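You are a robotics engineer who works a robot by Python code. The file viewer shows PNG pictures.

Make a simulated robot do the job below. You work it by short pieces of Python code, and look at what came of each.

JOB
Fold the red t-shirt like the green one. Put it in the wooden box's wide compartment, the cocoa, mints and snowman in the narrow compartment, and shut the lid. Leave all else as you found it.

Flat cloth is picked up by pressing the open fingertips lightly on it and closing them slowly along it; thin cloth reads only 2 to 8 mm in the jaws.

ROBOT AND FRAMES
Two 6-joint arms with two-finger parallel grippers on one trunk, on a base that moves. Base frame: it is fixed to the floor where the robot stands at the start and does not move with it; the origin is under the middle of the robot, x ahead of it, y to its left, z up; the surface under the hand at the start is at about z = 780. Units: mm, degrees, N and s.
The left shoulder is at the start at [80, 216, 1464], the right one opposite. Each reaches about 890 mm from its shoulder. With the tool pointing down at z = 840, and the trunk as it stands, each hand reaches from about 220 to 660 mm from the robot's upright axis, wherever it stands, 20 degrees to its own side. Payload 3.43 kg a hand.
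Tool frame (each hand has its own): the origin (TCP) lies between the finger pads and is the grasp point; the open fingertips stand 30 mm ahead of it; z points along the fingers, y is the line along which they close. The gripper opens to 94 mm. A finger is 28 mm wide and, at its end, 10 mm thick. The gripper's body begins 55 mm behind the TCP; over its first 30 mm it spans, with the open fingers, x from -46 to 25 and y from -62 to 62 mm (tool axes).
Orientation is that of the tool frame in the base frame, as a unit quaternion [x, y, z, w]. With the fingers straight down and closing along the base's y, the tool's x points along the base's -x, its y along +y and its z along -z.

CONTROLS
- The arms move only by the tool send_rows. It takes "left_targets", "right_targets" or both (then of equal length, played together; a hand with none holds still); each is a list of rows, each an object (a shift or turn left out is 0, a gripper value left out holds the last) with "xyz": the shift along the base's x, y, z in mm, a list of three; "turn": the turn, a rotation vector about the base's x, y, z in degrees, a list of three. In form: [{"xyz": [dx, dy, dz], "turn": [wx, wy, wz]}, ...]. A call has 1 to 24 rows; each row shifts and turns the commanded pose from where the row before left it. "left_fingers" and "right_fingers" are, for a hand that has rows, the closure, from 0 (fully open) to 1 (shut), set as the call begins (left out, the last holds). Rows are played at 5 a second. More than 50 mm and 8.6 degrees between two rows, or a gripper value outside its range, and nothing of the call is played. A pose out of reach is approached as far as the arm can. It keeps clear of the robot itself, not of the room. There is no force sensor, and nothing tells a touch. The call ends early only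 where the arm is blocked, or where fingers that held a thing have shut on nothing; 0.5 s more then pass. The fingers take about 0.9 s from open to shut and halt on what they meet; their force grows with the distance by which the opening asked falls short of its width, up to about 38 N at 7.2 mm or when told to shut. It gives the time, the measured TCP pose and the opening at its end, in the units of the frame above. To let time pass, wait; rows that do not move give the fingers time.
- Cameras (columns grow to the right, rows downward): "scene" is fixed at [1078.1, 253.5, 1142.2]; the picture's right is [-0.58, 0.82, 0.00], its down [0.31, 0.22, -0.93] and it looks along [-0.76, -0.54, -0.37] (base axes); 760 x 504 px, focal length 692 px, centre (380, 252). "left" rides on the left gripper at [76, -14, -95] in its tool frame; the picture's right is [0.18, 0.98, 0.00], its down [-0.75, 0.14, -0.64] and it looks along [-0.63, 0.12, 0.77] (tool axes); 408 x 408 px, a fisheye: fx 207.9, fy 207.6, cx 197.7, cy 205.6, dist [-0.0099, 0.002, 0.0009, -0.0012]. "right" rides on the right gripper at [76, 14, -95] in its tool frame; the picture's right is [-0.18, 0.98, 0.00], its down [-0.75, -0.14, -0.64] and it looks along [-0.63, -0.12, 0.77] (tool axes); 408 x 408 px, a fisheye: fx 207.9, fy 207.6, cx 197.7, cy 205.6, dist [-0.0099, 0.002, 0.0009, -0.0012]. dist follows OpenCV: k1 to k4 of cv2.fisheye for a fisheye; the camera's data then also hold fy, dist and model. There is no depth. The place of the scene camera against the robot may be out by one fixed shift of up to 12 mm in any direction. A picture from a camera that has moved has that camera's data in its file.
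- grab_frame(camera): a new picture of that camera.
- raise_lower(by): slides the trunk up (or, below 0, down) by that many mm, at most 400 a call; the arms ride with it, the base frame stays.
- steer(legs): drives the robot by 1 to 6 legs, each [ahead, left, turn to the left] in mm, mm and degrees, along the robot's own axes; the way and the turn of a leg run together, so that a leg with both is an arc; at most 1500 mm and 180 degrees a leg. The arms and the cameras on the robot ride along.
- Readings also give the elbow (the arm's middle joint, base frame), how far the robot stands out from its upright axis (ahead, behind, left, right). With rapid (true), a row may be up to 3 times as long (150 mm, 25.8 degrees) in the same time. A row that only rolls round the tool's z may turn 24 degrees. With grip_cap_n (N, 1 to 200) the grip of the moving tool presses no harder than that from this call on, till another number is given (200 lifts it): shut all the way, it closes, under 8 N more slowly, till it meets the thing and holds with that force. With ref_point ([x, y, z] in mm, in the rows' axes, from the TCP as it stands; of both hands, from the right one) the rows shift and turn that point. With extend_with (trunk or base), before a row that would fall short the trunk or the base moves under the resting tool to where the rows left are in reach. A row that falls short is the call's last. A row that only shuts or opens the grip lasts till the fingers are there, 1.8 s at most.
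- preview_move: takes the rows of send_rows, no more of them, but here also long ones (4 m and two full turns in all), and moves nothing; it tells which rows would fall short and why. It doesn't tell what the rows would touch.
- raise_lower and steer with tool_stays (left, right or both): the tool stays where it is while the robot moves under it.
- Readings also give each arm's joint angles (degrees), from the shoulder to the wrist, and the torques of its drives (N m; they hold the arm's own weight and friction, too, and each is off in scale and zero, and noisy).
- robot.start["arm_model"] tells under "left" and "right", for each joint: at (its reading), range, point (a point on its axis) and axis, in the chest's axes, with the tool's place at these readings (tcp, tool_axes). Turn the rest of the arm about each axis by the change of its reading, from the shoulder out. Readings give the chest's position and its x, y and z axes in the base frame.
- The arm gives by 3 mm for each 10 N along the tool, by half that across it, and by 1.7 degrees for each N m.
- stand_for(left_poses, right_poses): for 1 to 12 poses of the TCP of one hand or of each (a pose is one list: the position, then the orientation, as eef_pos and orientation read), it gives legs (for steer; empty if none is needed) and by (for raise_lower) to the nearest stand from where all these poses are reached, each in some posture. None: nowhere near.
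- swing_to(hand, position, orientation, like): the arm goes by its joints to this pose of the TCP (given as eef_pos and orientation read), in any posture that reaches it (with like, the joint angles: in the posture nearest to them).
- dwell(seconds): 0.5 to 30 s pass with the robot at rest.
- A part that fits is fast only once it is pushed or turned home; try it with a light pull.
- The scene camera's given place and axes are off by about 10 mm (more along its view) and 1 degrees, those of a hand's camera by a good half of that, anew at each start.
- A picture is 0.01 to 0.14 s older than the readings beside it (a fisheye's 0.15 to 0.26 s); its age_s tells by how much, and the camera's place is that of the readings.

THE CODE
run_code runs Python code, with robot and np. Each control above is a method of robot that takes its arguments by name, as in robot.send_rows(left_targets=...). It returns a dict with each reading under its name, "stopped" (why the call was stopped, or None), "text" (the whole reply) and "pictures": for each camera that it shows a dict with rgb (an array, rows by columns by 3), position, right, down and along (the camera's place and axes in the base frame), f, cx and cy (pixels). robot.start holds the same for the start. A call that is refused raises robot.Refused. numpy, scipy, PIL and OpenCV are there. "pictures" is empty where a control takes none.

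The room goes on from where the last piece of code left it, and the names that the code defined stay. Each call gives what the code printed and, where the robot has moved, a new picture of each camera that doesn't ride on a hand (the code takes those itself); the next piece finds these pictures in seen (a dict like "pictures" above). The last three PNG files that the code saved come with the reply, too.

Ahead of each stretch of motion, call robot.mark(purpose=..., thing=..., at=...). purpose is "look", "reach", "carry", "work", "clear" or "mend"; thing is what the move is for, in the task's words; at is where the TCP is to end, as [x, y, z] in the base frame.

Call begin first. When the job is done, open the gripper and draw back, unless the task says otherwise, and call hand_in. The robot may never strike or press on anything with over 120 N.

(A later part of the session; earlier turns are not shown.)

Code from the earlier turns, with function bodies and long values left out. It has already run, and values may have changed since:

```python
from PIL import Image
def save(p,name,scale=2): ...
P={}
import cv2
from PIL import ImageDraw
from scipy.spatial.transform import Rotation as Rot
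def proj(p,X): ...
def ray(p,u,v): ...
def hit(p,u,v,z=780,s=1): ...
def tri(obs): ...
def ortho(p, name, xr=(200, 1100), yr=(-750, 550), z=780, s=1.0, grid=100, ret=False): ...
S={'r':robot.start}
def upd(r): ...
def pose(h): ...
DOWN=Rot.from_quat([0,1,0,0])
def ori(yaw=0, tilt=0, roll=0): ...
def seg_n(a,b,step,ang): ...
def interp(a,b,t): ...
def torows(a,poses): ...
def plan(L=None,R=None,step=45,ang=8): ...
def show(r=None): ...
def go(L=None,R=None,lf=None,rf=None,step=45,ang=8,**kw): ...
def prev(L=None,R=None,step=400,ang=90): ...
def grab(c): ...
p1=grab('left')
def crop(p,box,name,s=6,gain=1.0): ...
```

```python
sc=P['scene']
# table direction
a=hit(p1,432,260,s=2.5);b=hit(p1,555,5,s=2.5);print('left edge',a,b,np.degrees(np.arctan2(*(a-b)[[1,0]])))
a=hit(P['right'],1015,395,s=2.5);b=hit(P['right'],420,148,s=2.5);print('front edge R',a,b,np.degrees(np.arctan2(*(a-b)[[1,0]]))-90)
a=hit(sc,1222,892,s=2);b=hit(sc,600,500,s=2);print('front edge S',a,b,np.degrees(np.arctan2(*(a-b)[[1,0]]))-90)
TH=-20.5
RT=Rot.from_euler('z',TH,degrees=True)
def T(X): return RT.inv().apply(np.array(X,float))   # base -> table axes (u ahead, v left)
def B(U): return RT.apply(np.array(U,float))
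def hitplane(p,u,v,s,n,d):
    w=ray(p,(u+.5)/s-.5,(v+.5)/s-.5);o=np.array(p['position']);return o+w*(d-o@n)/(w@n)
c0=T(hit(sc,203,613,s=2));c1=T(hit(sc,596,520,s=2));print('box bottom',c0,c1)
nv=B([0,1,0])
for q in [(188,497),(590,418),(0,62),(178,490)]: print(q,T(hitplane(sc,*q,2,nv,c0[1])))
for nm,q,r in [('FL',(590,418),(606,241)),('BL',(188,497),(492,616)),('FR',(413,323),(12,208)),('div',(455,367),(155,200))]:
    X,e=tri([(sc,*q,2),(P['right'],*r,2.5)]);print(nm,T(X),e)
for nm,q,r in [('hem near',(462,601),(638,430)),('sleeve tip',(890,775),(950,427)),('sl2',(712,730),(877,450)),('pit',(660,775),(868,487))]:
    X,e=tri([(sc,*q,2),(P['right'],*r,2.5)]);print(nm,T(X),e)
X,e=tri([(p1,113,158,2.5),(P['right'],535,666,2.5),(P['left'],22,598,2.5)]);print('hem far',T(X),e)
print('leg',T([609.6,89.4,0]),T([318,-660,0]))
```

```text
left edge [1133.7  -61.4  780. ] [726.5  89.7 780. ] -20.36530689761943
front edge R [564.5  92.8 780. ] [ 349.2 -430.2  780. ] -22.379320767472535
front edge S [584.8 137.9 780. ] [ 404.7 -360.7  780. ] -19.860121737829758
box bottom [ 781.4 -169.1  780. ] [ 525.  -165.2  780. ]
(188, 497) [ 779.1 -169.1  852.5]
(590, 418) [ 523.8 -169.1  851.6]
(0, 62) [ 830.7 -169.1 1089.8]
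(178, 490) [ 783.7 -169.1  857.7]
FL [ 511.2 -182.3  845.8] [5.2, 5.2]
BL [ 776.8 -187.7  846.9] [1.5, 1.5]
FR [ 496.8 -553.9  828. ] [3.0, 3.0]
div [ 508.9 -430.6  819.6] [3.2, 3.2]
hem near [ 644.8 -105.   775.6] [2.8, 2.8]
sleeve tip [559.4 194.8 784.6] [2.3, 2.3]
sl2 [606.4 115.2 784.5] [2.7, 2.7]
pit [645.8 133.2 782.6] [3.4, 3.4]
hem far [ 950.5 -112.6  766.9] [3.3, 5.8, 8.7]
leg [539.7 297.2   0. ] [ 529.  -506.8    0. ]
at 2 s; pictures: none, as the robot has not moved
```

```python
from scipy.optimize import least_squares
AM=robot.start['arm_model']
def fk(h,q,pts=False):
    m=AM[h]; R=np.eye(3); t=np.zeros(3); Pn=[]
    for i in range(7):
        a=np.array(m['axis'][i]); p=np.array(m['point'][i]); Pn.append(R@p+t)
        if np.linalg.norm(a)<.5: continue
        Ri=Rot.from_rotvec(a/np.linalg.norm(a)*np.radians(q[i]-m['at'][i])).as_matrix()
        t=R@(p-Ri@p)+t; R=R@Ri
    X=R@np.array(m['tcp'])+t; M=R@np.array(m['tool_axes']).T
    return (X,M,Pn) if pts else (X,M)
def ik(h,X,O,q0=None):
    m=AM[h]; idx=[0,1,3,4,5,6]; rg=np.array(m['range'])[idx]
    q0=np.array(m['at'] if q0 is None else q0,float)
    def f(x):
        q=np.zeros(7);q[idx]=x; p,M=fk(h,q)
        return np.r_[p-X,200*(Rot.from_matrix(M)*O.inv()).as_rotvec()]
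    s=least_squares(f,np.clip(q0[idx],rg[:,0]+.1,rg[:,1]-.1),bounds=(rg[:,0],rg[:,1]),max_nfev=60)
    q=np.zeros(7);q[idx]=s.x; return q,np.linalg.norm(s.fun)
def reach(h,U,O,stand,zc):
    # U,O in table axes, stand=(u,v) heading square
    X=np.array(U,float)-np.array([stand[0],stand[1],zc]); q,e=ik(h,X,O); el=fk(h,q,True)[2][3]+np.array([stand[0],stand[1],zc])
    return q,e,el
for zc in (1464,1364,1300):
  for st in [(280,40)]:
    print('zc',zc,st)
    for h,U in [('left',(1020,190,810)),('left',(570,190,810)),('left',(570,190,930)),('right',(940,-100,810)),('right',(650,-100,810)),('right',(650,-100,950)),('right',(650,-490,950)),('right',(960,-200,830)),('right',(840,-300,1100))]:
        q,e,el=reach(h,U,ori(0),st,zc); print(h,U,q,round(e,1),el)
```

```text
zc 1464 (280, 40)
left (1020, 190, 810) [ -5.7  47.5   0.   12.5   0.  -45.4   5.7] 94.0 [ 650.5  226.8 1246.6]
left (570, 190, 810) [-17.3 -19.3   0.   98.7   0.  -79.4  17.3] 0.0 [ 278.6  281.1 1109.9]
left (570, 190, 930) [ -17.3  -21.6    0.   122.1    0.  -100.5   17.3] 0.0 [ 265.5  285.2 1113.5]
right (940, -100, 810) [ -7.4  45.3   0.   12.5   0.  -50.7   7.4] 42.7 [ 641.1 -138.9 1235.7]
right (650, -100, 810) [-14.6  -7.1   0.   88.4   0.  -81.2  14.6] 0.0 [ 351.8 -177.6 1100. ]
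right (650, -100, 950) [ -14.6   -8.2    0.   114.7    0.  -106.5   14.6] 0.0 [ 345.2 -179.4 1100.2]
right (650, -490, 950) [  47.3   11.8    0.    91.6   -0.  -103.5  -47.3] 0.0 [ 434.7 -256.7 1117.1]
right (960, -200, 830) [  2.3  47.3   0.   12.5   0.  -52.5  -2.3] 42.7 [ 651.  -187.4 1245.7]
right (840, -300, 1100) [  14.5   26.2    0.    94.9    0.  -115.   -14.5] 28.5 [ 546.9 -224.  1155.4]
zc 1364 (280, 40)
left (1020, 190, 810) [ -5.7  55.    0.   12.5   0.  -58.6   5.7] 49.9 [ 676.4  224.3 1186.9]
left (570, 190, 810) [-17.3 -21.7   0.  118.6   0.  -96.9  17.3] 0.0 [ 264.8  285.4 1013.7]
left (570, 190, 930) [ -17.3  -20.1    0.   138.3    0.  -115.    17.3] 12.8 [ 273.8  282.6 1011.2]
right (940, -100, 810) [ -7.4  48.7   0.   22.3   0.  -71.1   7.4] 0.0 [ 654.1 -137.2 1153. ]
right (650, -100, 810) [-14.6  -8.9   0.  108.1   0.  -99.3  14.6] 0.0 [ 341.  -180.5 1000.4]
right (650, -100, 950) [ -14.6   -8.1    0.   130.3    0.  -115.    14.6] 29.4 [ 345.5 -179.3 1000.2]
right (650, -490, 950) [  47.3   13.6    0.   105.7   -0.  -115.   -47.3] 18.7 [ 442.  -264.6 1020.7]
right (960, -200, 830) [  2.3  55.4   0.   12.5   0.  -67.8  -2.3] 0.8 [ 678.9 -188.5 1189. ]
right (840, -300, 1100) [  14.5   27.9    0.   105.7    0.  -115.   -14.5] 81.3 [ 555.7 -226.3 1061.4]
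zc 1300 (280, 40)
left (1020, 190, 810) [ -5.7  60.2   0.   12.5   0.  -67.3   5.7] 28.1 [ 691.1  222.8 1152.4]
left (570, 190, 810) [ -17.3  -20.5    0.   129.3    0.  -108.8   17.3] 0.0 [271.7 283.3 947.7]
left (570, 190, 930) [ -17.3  -21.7    0.   147.     0.  -115.    17.3] 46.1 [264.8 285.4 949.7]
right (940, -100, 810) [ -7.4  41.5   0.   48.3   0.  -89.8   7.4] 0.0 [ 625.3 -141.  1053.2]
right (650, -100, 810) [ -14.6   -7.4    0.   118.3    0.  -110.9   14.6] 0.0 [ 350.3 -178.   936. ]
right (650, -100, 950) [ -14.6   -9.3    0.   139.7    0.  -115.    14.6] 63.3 [ 338.2 -181.2  936.6]
right (650, -490, 950) [  47.3   13.2    0.   114.5   -0.  -115.   -47.3] 54.0 [ 440.4 -262.9  955.9]
right (960, -200, 830) [  2.3  45.2   0.   45.    0.  -90.2  -2.3] 0.0 [ 642.6 -187.1 1071. ]
right (840, -300, 1100) [  14.5   30.7    0.   110.5    0.  -115.   -14.5] 112.3 [ 569.4 -229.9 1007.3]
at 2 s; pictures: none, as the robot has not moved
```

```python
robot.mark(purpose='reach',thing='red t-shirt',at=[float(x) for x in B([930,140,1170])])
r=upd(robot.steer(legs=[[294,-10,-20.5]])); print(r['text']); show()
print(T(list(r['robot x, y, heading'][:2])+[0]),T(r['left_eef_pos']),T(r['right_eef_pos']))
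def orthoT(p,name,ur=(450,1150),vr=(-600,400),z=780,s=1.4,grid=50,ret=False,gain=1.0):
    us=np.arange(ur[1],ur[0],-1/s); vs=np.arange(vr[1],vr[0],-1/s)
    V,U=np.meshgrid(vs,us); W=np.stack([U,V,np.full_like(U,z)],-1)@RT.as_matrix().T
    uv=proj(p,W).astype(np.float32)
    im=cv2.remap(p['rgb'],uv[...,0],uv[...,1],cv2.INTER_CUBIC)
    im=np.clip(im.astype(float)*gain,0,255).astype(np.uint8)
    if ret: return im
    I=Image.fromarray(im); D=ImageDraw.Draw(I,'RGBA')
    for x in range(int(np.ceil(ur[0]/grid)*grid),int(ur[1])+1,grid):
        r=(ur[1]-x)*s; D.line([(0,r),(I.width,r)],fill=(0,255,255,50)); D.text((2,r+1),str(x),fill=(255,255,0))
    for y in range(int(np.ceil(vr[0]/grid)*grid),int(vr[1])+1,grid):
        c=(vr[1]-y)*s; D.line([(c,0),(c,I.height)],fill=(0,255,255,50)); D.text((c+2,2),str(y),fill=(255,255,0))
    I.save(name)
p2=grab('left');p3=grab('right');save(p2,'left.png',2.5);save(p3,'right.png',2.5)
```

```text
t: 5.5
left_eef_pos: [924.1, -181.7, 1170.7]
left_orientation: [0.237, 0.894, -0.097, 0.369]
left_grip_width: 93.8
left_joint angles: [-12.3, 20.5, 0.0, 110.0, -1.7, -85.7, 1.8]
left_joint torques: [0.31, 10.92, 0.36, 5.95, -0.03, 1.36, 0.04]
left_elbow: [574.0, 30.0, 1138.0]
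right_eef_pos: [565.4, -587.7, 1000.0]
right_orientation: [0.171, 0.985, 0.0, 0.0]
right_grip_width: 93.8
right_joint angles: [27.6, 9.8, 0.0, 103.4, 0.0, -113.2, -27.6]
right_joint torques: [-0.2, 10.74, 0.53, 7.76, -0.05, 0.05, -0.2]
right_elbow: [358.0, -363.0, 1114.0]
trunk travel left (down, up): [-796.0, 44.0]
robot x, y, heading: [289.1, -62.3, -19.7]
stands out: [680.0, 400.0, 350.0, 460.0]
chest position: [288.0, -60.0, 1464.2]
chest axes: [[0.9415, -0.337, 0.0008], [0.337, 0.9415, -0.0001], [-0.0008, 0.0003, 1.0]]
t 5.5 stopped None
left [924.1, -181.7, 1170.7] yaw,tilt,roll [-29.7  44.8   0.1] w 93.8 q [-12.3, 20.5, 0.0, 110.0, -1.7, -85.7, 1.8] elb [574.0, 30.0, 1138.0]
right [565.4, -587.7, 1000.0] yaw,tilt,roll [-19.7  -0.    0. ] w 93.8 q [27.6, 9.8, 0.0, 103.4, 0.0, -113.2, -27.6] elb [358.0, -363.0, 1114.0]
base [289.1, -62.3, -19.7] trunk [-796.0, 44.0]
[292.6  42.9   0. ] [ 929.2  153.4 1170.7] [ 735.4 -352.5 1000. ]
at 6 s; pictures: scene, left.png, right.png
```

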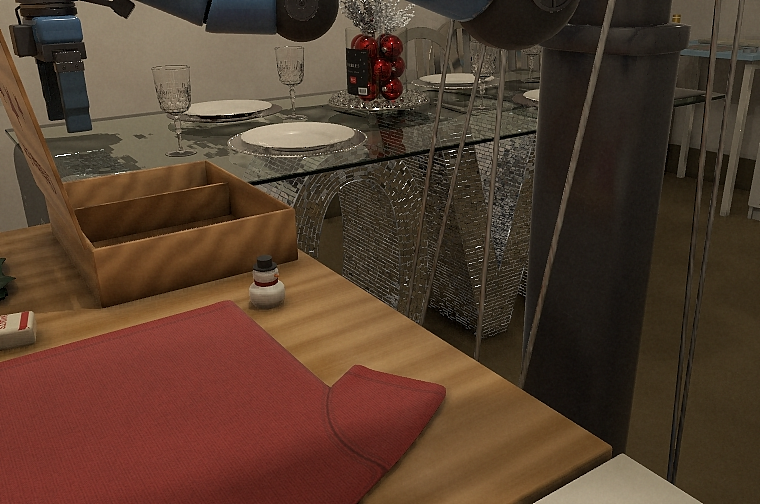

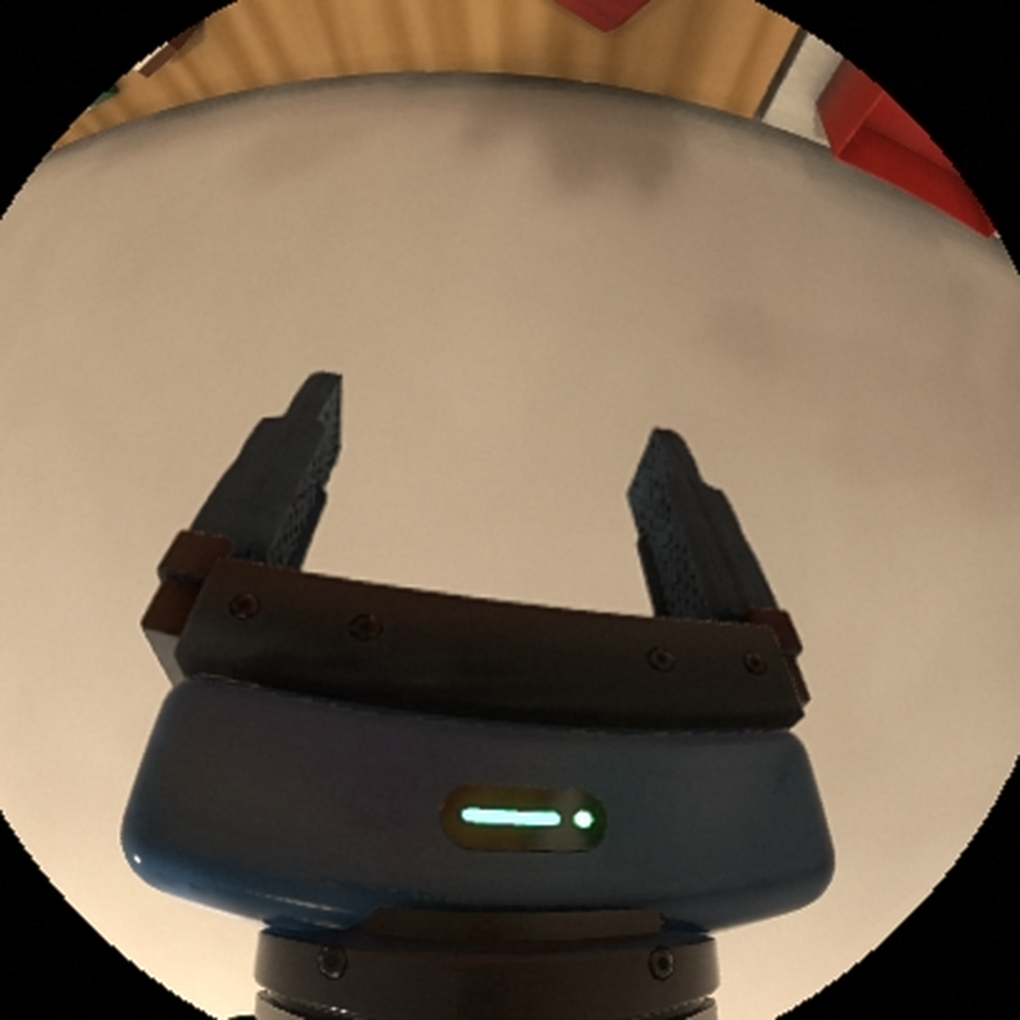

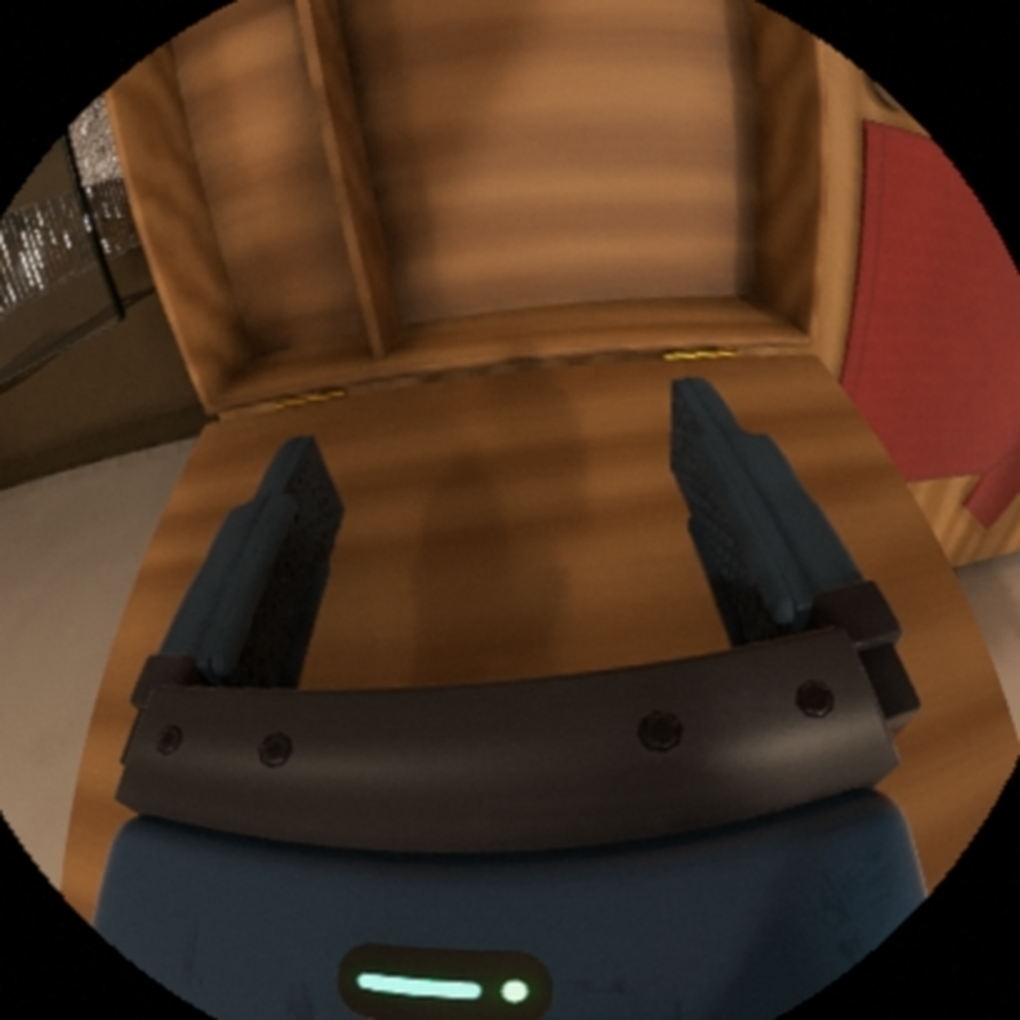

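```python
def W(u,v,z,yaw=0,tilt=0,roll=0): return (B([u,v,z]),ori(yaw+TH,tilt,roll))
def showT():
    r=S['r']; print('t',r['t'],'stopped',r['stopped'],'trunk',r['trunk travel left (down, up)'])
    for h in('left','right'):
        o=RT.inv()*Rot.from_quat(r[h+'_orientation']); e=(o*DOWN.inv()).as_euler('ZYX',degrees=True)
        print(h,T(r[h+'_eef_pos']),'ytr',np.array([e[0],-e[1],e[2]]),'w',r[h+'_grip_width'],'q',np.array(r[h+'_joint angles']),'elb',T(r[h+'_elbow']))
def mark(purpose,thing,w): robot.mark(purpose=purpose,thing=thing,at=[round(float(x),1) for x in w[0]])
path=[W(735,-130,1010,0,10,-5),W(790,-65,1015,0,12,-10),W(980,-70,1020,-15,15,-20)]
prev(R=path)
mark('look','green t-shirt',path[-1])
go(R=path); showT()
p4=grab('right');save(p4,'right.png',2.5);orthoT(p4,'o.png',ur=(700,1150),vr=(-620,100),s=2,gain=1.3)
```

```text
every row is in reach
t 8.4 stopped None trunk [-796.0, 44.0]
left [ 931.3  153.6 1169.4] ytr [-9.2 44.7  0.1] w 93.8 q [-12.3  20.5   0.  110.   -1.7 -85.7   1.8] elb [ 527.1  229.1 1138. ]
right [ 981.2  -68.9 1018.8] ytr [-14.9  14.9 -20.2] w 93.8 q [-16.7  45.8   0.   45.1 -24.8 -89.7  35. ] elb [ 647.3  -83.6 1238. ]
at 8 s; pictures: scene, right.png, o.png
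```

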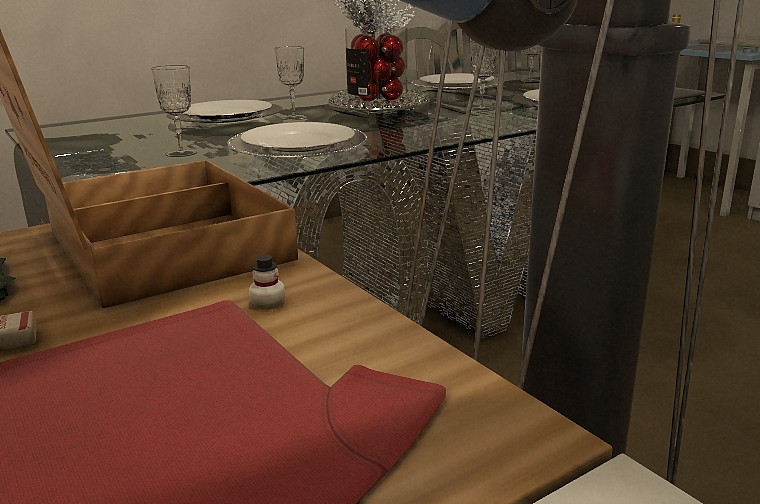

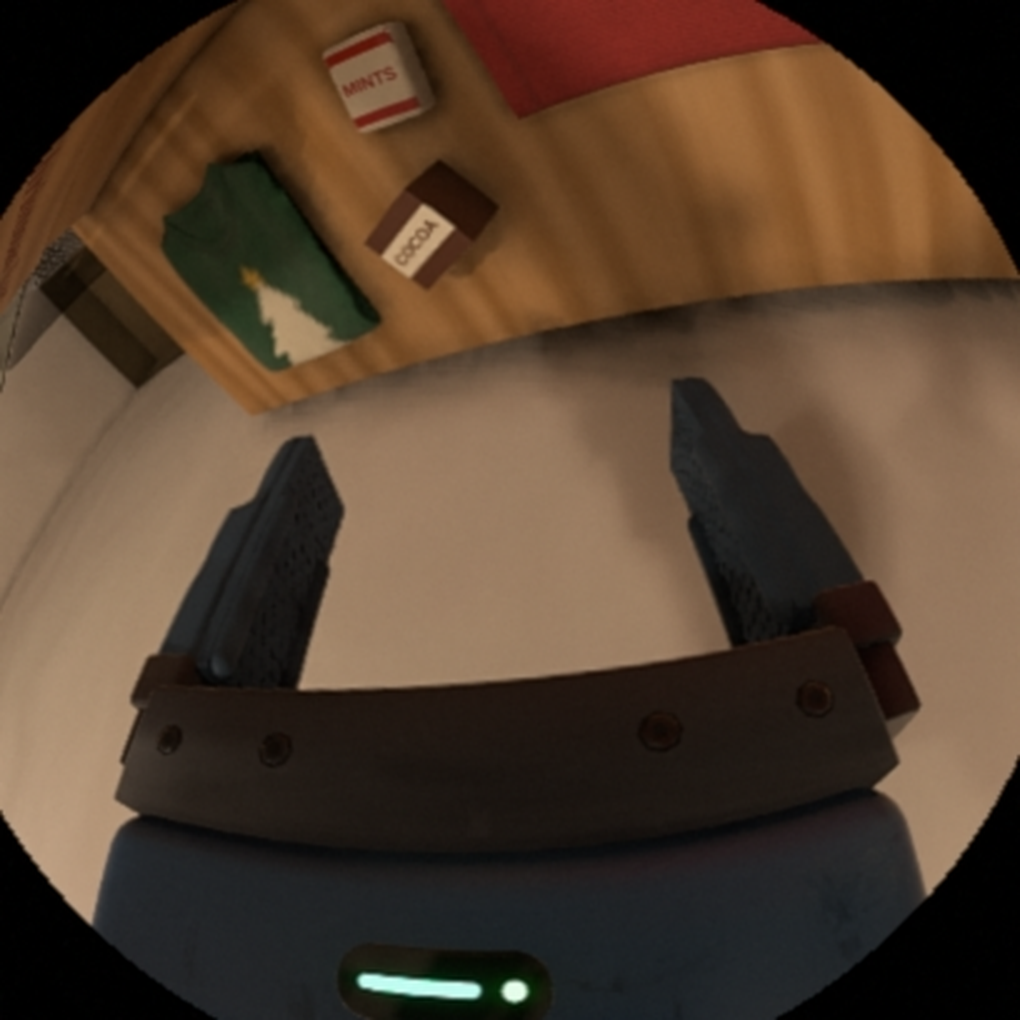

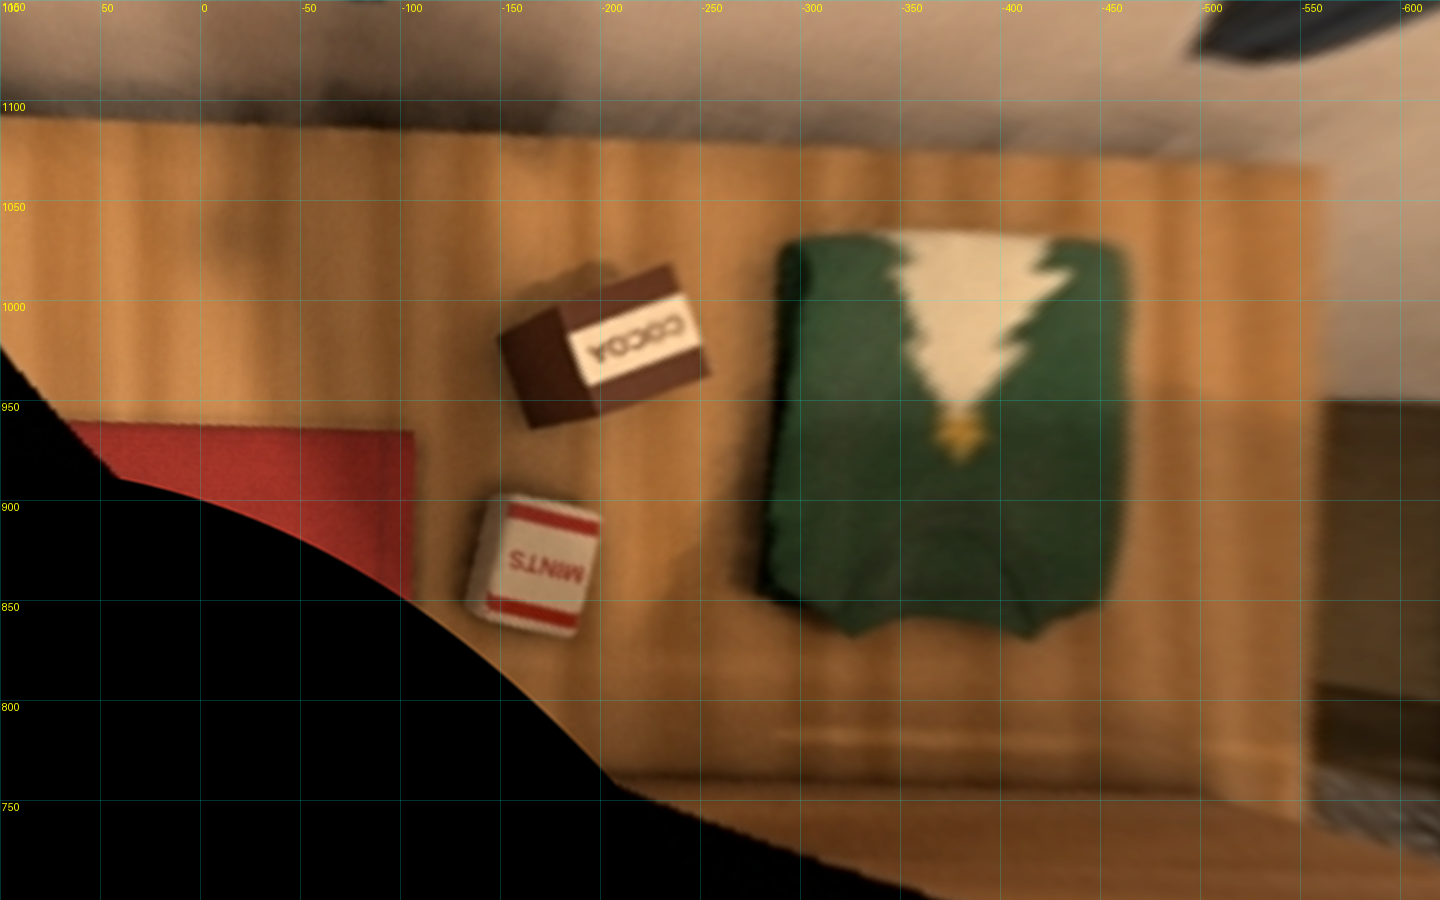

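```python
crop(p4,(50,45,170,165),'a.png',9,2.2)
orthoT(p4,'b.png',ur=(790,1070),vr=(-490,-230),z=798,s=4,gain=2.2)
crop(P['scene'],(0,240,40,320),'c.png',12,3.5)
```

```text
at 8 s; pictures: a.png, b.png, c.png
```

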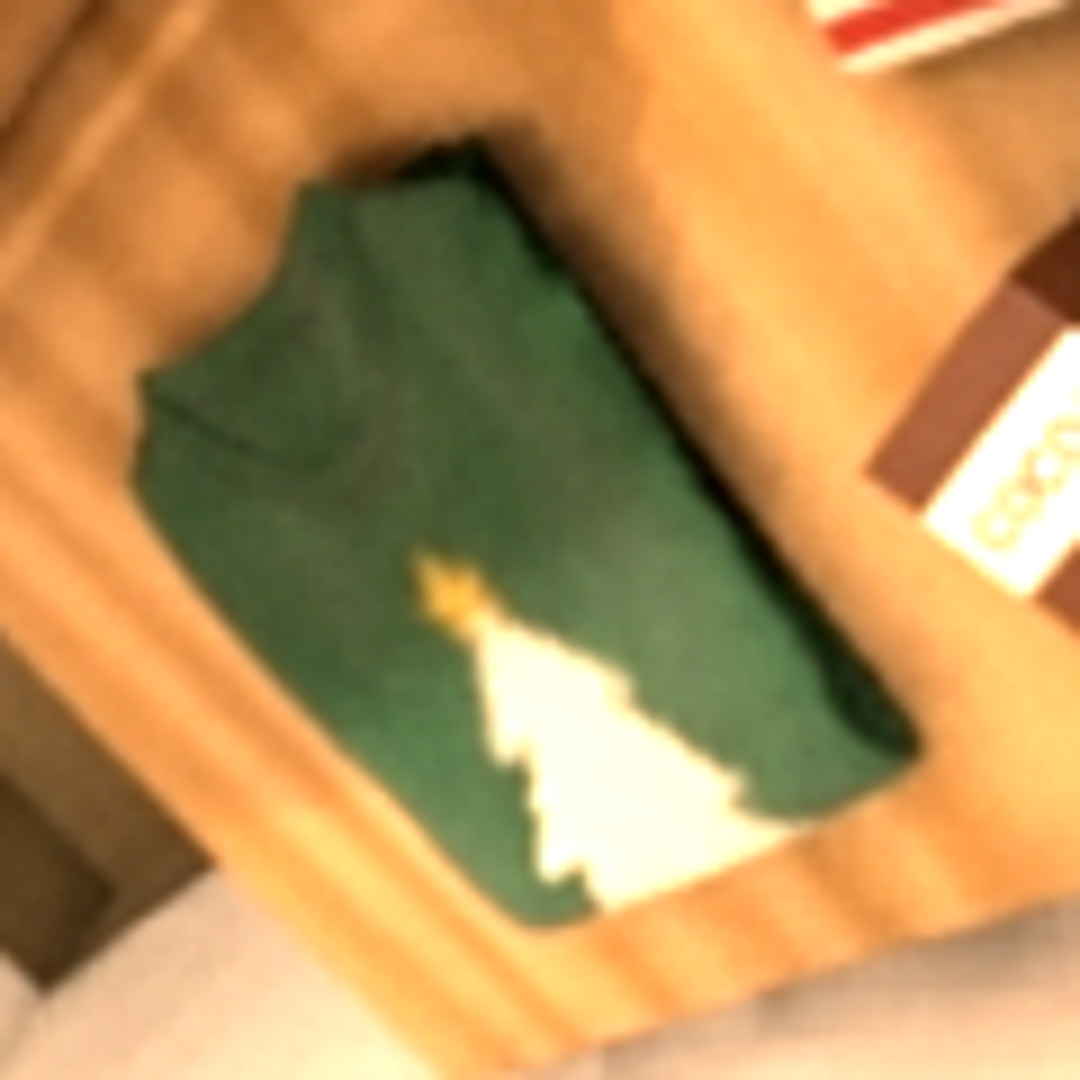

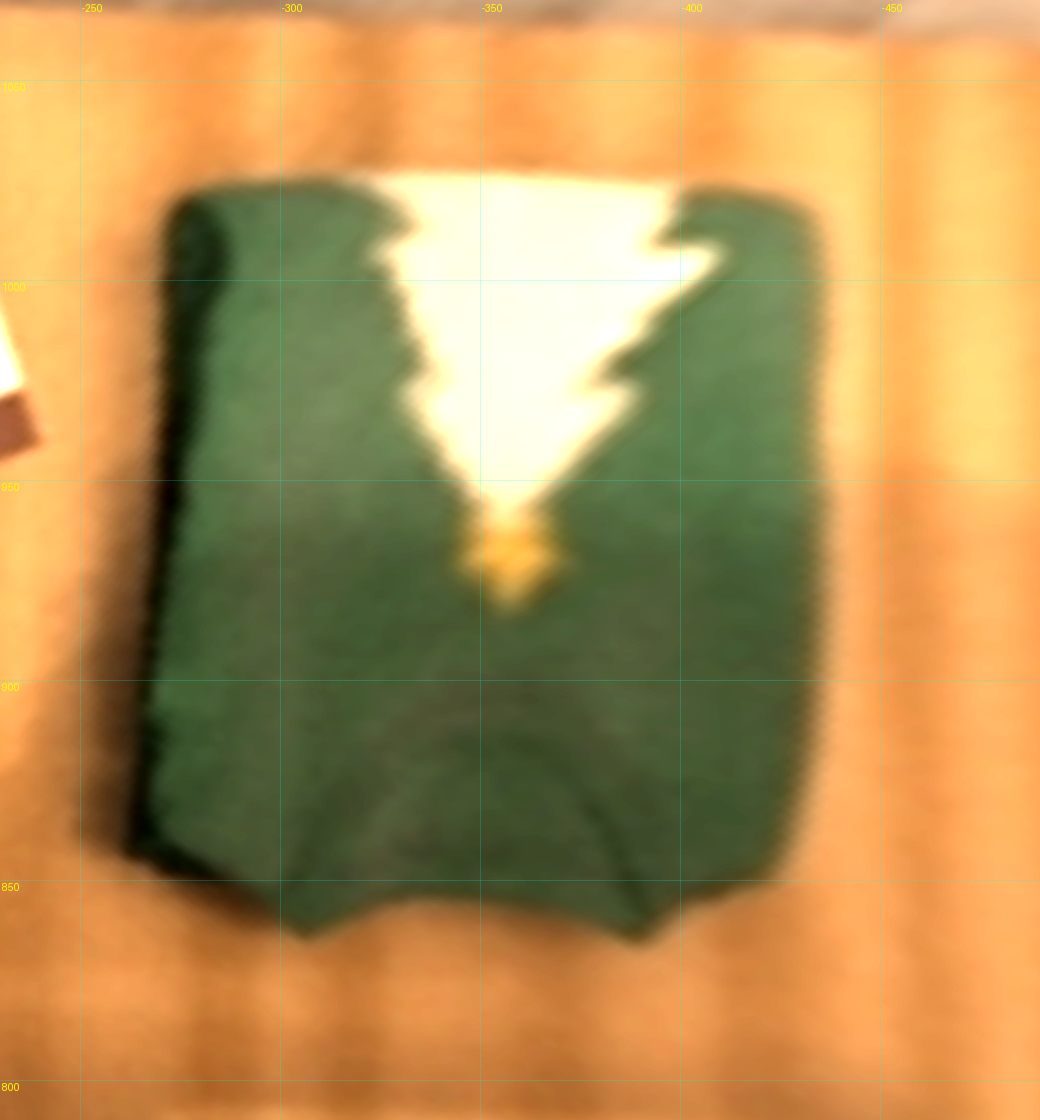

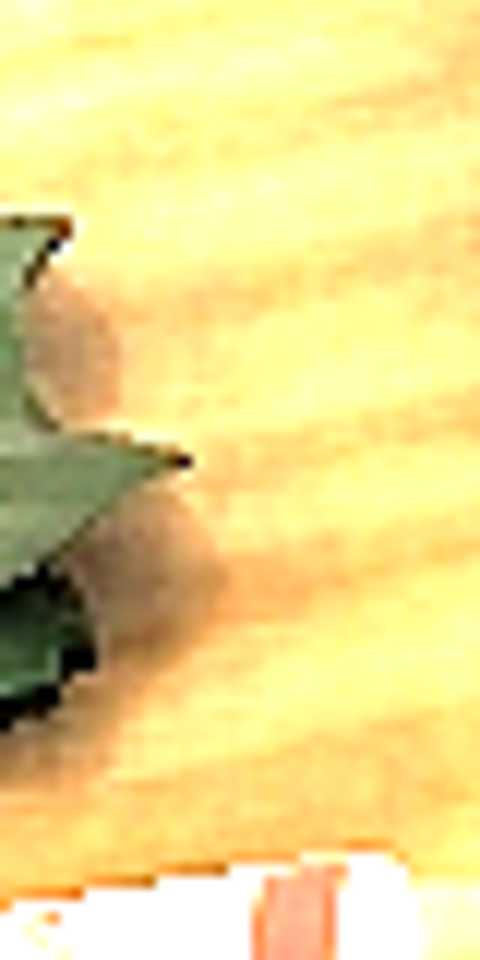

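```python
Lp=[W(760,165,1030,-35,15),W(605,172,900,-59)]
Rp=[W(830,-60,985,-30,8,-8),W(675,-80,910,-50)]
prev(L=Lp,R=Rp)
mark('reach','red t-shirt',Lp[-1])
go(L=Lp,R=Rp,lf=0.57,rf=0.57); showT()
p5=grab('left');p6=grab('right');s2=grab('scene')
save(p5,'left.png',2.5);save(p6,'right.png',2.5)
a=orthoT(p5,None,ur=(500,1050),vr=(-200,350),s=1.5,ret=True);b=orthoT(p6,None,ur=(500,1050),vr=(-200,350),s=1.5,ret=True)
Image.fromarray(np.hstack([a,b])).save('o.png')
```

```text
every row is in reach
t 11.1 stopped None trunk [-796.0, 44.0]
left [604.2 171.9 900.2] ytr [-59.1   0.1   0.1] w 40.5 q [-21.7 -16.8   0.  113.3  -0.1 -96.2 -38.1] elb [ 304.2  285.6 1107.1]
right [674.9 -80.6 910.2] ytr [-50.4  -0.1   0.1] w 40.8 q [-15.7  -7.    0.  106.4   0.1 -99.4  66.9] elb [ 368.5 -171.8 1100. ]
at 11 s; pictures: scene, left.png, right.png, o.png
```

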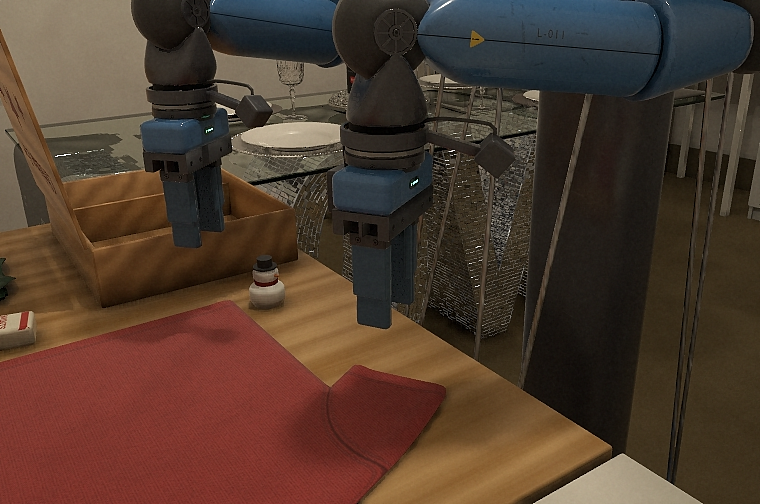

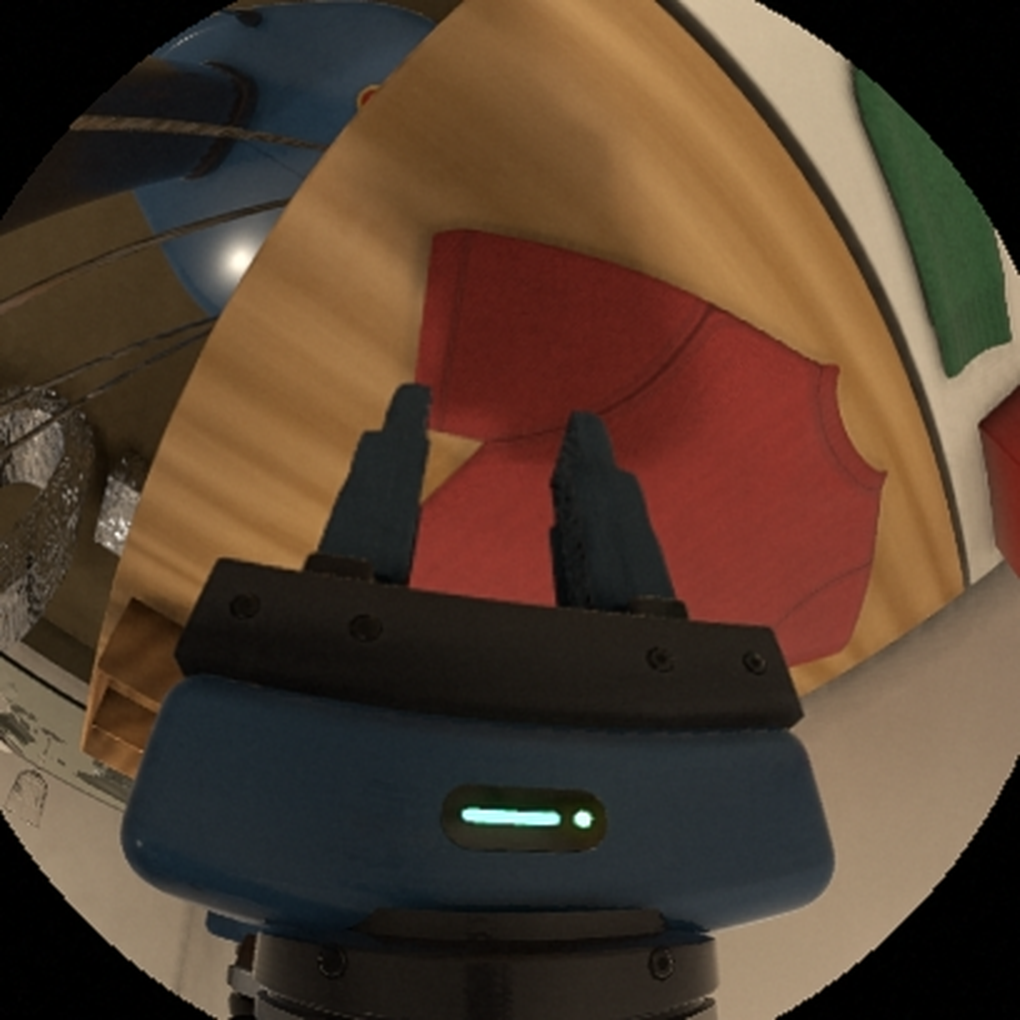

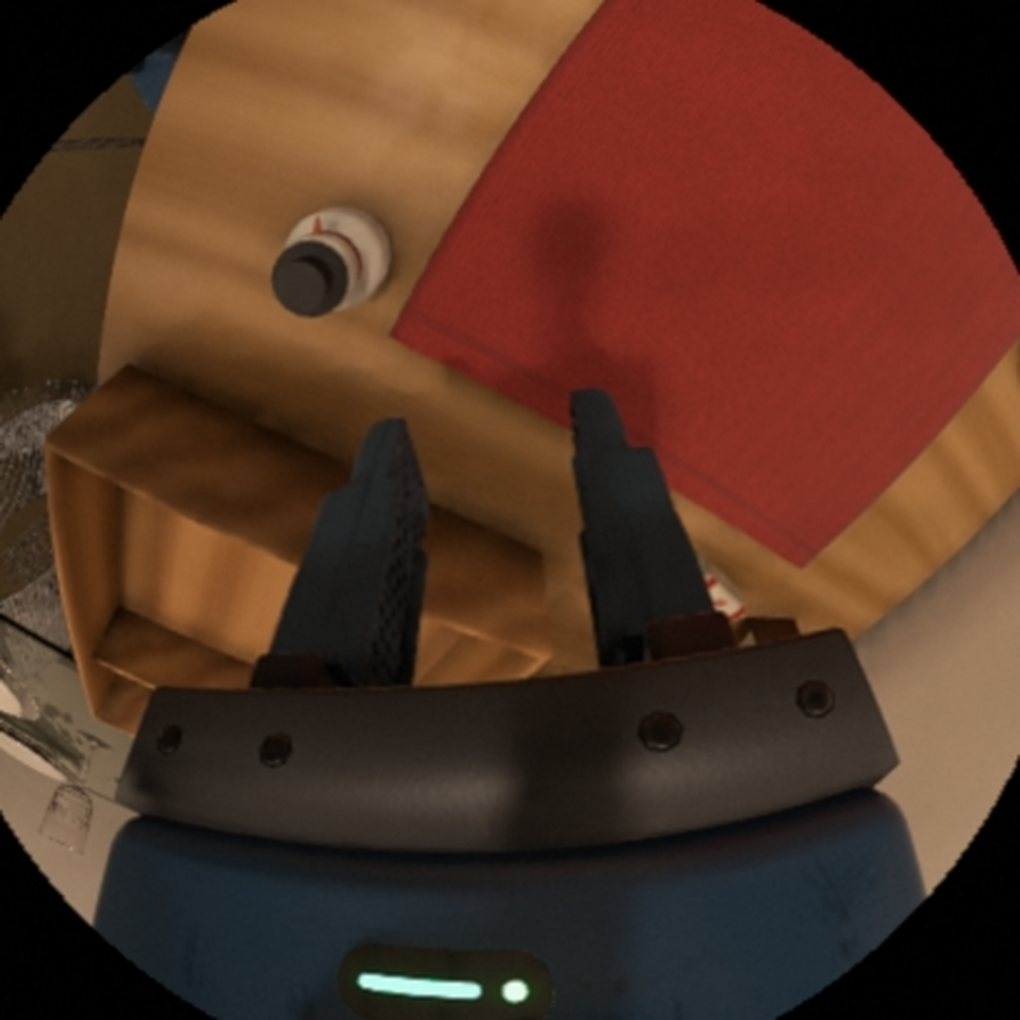

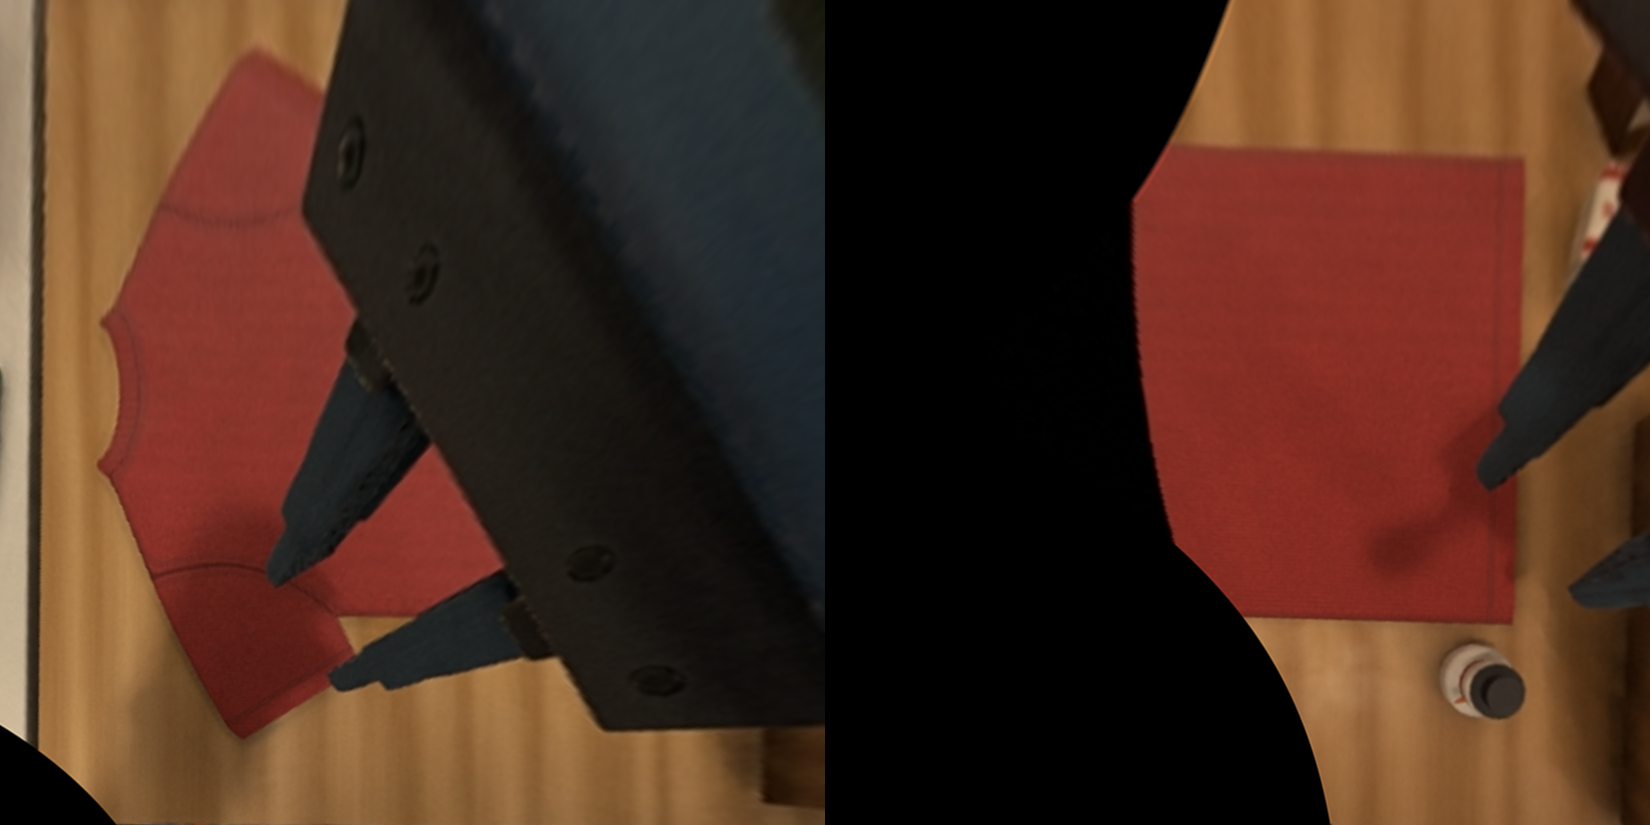

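```python
V={'S':(P['scene'],'scene',2),'L0':(P['left'],'left',2.5),'R0':(P['right'],'right',2.5),'p1':(p1,'left',2.5),'p2':(p2,'left',2.5),'p3':(p3,'right',2.5),'p4':(p4,'right',2.5),'p5':(p5,'left',2.5),'p6':(p6,'right',2.5)}
OBS={
'hemN':{'S':(463,600),'R0':(638,430),'p3':(865,121),'p6':(391,335)},
'hemF':{'p1':(113,158),'R0':(535,666),'L0':(22,598),'p4':(519,118),'p6':(803,568)},
'slN':{'S':(891,773),'R0':(950,427),'p5':(434,234)},
'pitN':{'S':(660,775),'R0':(868,487),'p5':(484,441)},
'colN':{'p1':(463,73),'p5':(838,366)},
'colF':{'p1':(436,142),'p5':(887,471)},
'slF':{'p1':(330,219),'p2':(606,32),'p3':(988,527)},
'pitF':{'p1':(279,173),'p3':(981,474)},
'bFLt':{'S':(590,418),'R0':(606,241),'p6':(47,440)},
'bFLb':{'S':(596,520),'p6':(130,364)},
'bBLb':{'S':(203,613),'p6':(542,551)},
'bBLt':{'S':(188,497),'R0':(492,616),'p6':(553,654)},
'bFRt':{'S':(413,322),'R0':(10,207)},
'bBRt':{'R0':(84,540),'p3':(207,415)},
'snow':{'S':(528,515),'p6':(301,285)},
'tFL':{'S':(1222,892),'L0':(535,503)},
'tBL':{'p1':(430,260),'p2':(755,117),'p5':(965,587)},
'seamN':{'S':(777,940),'p5':(712,305)},
}
def corr(p,c,cal):
    M=np.array([p['right'],p['down'],p['along']]).T; d=cal[c]
    M2=M@Rot.from_rotvec(np.radians(d[3:])).as_matrix(); q=dict(p)
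    q['position']=np.array(p['position'])+M@d[:3]; q['right'],q['down'],q['along']=M2.T; return q
names=list(OBS)
X0=np.array([tri([(V[k][0],*uv,V[k][2]) for k,uv in OBS[n].items()])[0] for n in names])
flat_t=['bFLb','bBLb','tFL','tBL']; flat_c=['hemN','hemF','pitN','pitF','colN','colF','seamN']
def res(x):
    cal={'scene':x[:6],'left':x[6:12],'right':x[12:18]}; zt=x[18]; X=x[19:].reshape(-1,3); r=[]
    C={k:corr(v[0],v[1],cal) for k,v in V.items()}
    for i,n in enumerate(names):
        for k,uv in OBS[n].items():
            s=V[k][2]; r+=list((proj(C[k],X[i])-((np.array(uv)+.5)/s-.5))/0.8)
        if n in flat_t: r.append((X[i,2]-zt)/0.5)
        if n in flat_c: r.append((X[i,2]-zt-2.5)/1)
    r+=list(x[:3]/8)+list(x[3:6]/.7)+list(x[6:9]/3.5)+list(x[9:12]/.4)+list(x[12:15]/3.5)+list(x[15:18]/.4)+[(zt-780)/8]
    return np.array(r)
sol=least_squares(res,np.r_[np.zeros(18),780,X0.ravel()],loss='soft_l1')
x=sol.x; CAL={'scene':x[:6],'left':x[6:12],'right':x[12:18]}
np.set_printoptions(precision=2,suppress=True)
print(CAL,'zt',x[18],'rms',np.sqrt(np.mean(sol.fun**2)))
np.set_printoptions(precision=1,suppress=True)
for i,n in enumerate(names):
    X=x[19:].reshape(-1,3)[i]
    print(n,T(X),{k:np.round(proj(corr(V[k][0],V[k][1],CAL),X)-((np.array(uv)+.5)/V[k][2]-.5),1).tolist() for k,uv in OBS[n].items()})
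```

```text
{'scene': array([0.44, 1.33, 0.38, 0.56, 0.42, 0.42]), 'left': array([ -0.27,   2.42, -11.82,  -0.14,  -0.09,  -0.16]), 'right': array([ 1.14, -1.32,  6.11, -0.25,  0.06, -0.74])} zt 779.4810962763883 rms 0.6339794213282811
hemN [ 637.9 -107.6  782.8] {'S': [0.3, 0.2], 'R0': [0.3, -0.2], 'p3': [-1.0, 0.2], 'p6': [0.3, 0.2]}
hemF [ 936.8 -110.8  781.6] {'p1': [0.5, 0.3], 'R0': [0.0, 0.3], 'L0': [-0.1, 1.9], 'p4': [-1.0, 0.0], 'p6': [0.0, -0.5]}
slN [553.4 190.9 785.7] {'S': [-0.3, 0.2], 'R0': [1.7, 0.0], 'p5': [-0.2, -0.1]}
pitN [639.1 124.8 782. ] {'S': [0.5, -0.1], 'R0': [-0.9, -0.6], 'p5': [0.5, 0.5]}
colN [742.4 290.9 782. ] {'p1': [0.2, 0.2], 'p5': [-0.2, 0.0]}
colF [841.8 289.5 782. ] {'p1': [0.2, -0.2], 'p5': [0.0, 0.2]}
slF [1027.5  184.9  782.5] {'p1': [-0.2, -0.2], 'p2': [0.2, -0.2], 'p3': [-0.1, 0.4]}
pitF [942.4 119.  782.1] {'p1': [0.1, -0.6], 'p3': [-0.0, 0.3]}
bFLt [ 508.2 -182.9  853.9] {'S': [-0.4, -0.0], 'R0': [-0.0, -0.1], 'p6': [-0.2, -0.2]}
bFLb [ 507.6 -182.8  779.5] {'S': [-0.3, 0.0], 'p6': [-0.3, -0.2]}
bBLb [ 769.1 -188.6  779.3] {'S': [0.4, -0.2], 'p6': [0.5, 0.5]}
bBLt [ 767.9 -186.5  853.9] {'S': [-0.3, -0.1], 'R0': [0.4, -0.2], 'p6': [-0.3, 0.0]}
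bFRt [ 498.6 -522.2  850.3] {'S': [-0.1, -0.0], 'R0': [0.0, -0.1]}
bBRt [ 756.4 -519.2  859.9] {'R0': [0.1, 0.0], 'p3': [-0.1, -0.0]}
snow [603.7 -80.6 839.2] {'S': [0.5, -0.1], 'p6': [0.2, 0.2]}
tFL [491.9 332.3 779.4] {'S': [0.2, -0.1], 'L0': [-0.4, 0.2]}
tBL [1086.1  328.9  779.5] {'p1': [-1.1, -0.1], 'p2': [0.4, 0.1], 'p5': [0.0, -0.1]}
seamN [663.9 253.9 782.7] {'S': [-0.5, 0.1], 'p5': [-0.2, -1.0]}
at 11 s; pictures: none, as the robot has not moved
```

```python
def tips(h,r):
    X=np.array(r[h+'_eef_pos']);O=Rot.from_quat(r[h+'_orientation']);w=r[h+'_grip_width']/2
    return [X+O.apply([[-14,s*w,30],[14,s*w,30],[14,s*(w+10),30],[-14,s*(w+10),30]]) for s in(1,-1)]
def overlay(p,c,polys,box,s,gain=1.8):
    a=np.clip(p['rgb'].astype(float)*gain,0,255).astype(np.uint8)
    im=Image.fromarray(a).crop(box); im=im.resize((im.width*s,im.height*s),Image.BICUBIC); D=ImageDraw.Draw(im)
    for q,col in((p,(255,255,0)),(corr(p,c,CAL),(0,255,0))):
        for Pn in polys:
            uv=(proj(q,Pn)-np.array(box[:2])+.5)*s; D.line([tuple(z) for z in np.r_[uv,uv[:1]]],fill=col)
    return im
r=S['r']
A=[overlay(P['left'],'left',tips('left',robot.start),(100,135,300,235),7),overlay(p5,'left',tips('left',r),(100,135,300,235),7)]
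Image.fromarray(np.vstack(A)).save('a.png')
A=[overlay(P['right'],'right',tips('right',robot.start),(100,135,300,235),7),overlay(p6,'right',tips('right',r),(100,135,300,235),7)]
Image.fromarray(np.vstack(A)).save('b.png')
A=[overlay(s2,'scene',tips('left',r),(340,270,440,340),7),overlay(s2,'scene',tips('right',r),(150,200,250,270),7)]
A2=[overlay(P['scene'],'scene',tips('left',robot.start),(540,195,700,265),7).crop((0,0,1120,490)),overlay(P['scene'],'scene',tips('right',robot.start),(190,80,350,150),7)]
Image.fromarray(np.hstack([np.vstack(A),np.vstack(A2)])).save('c.png')
```

```text
at 11 s; pictures: a.png, b.png, c.png
```

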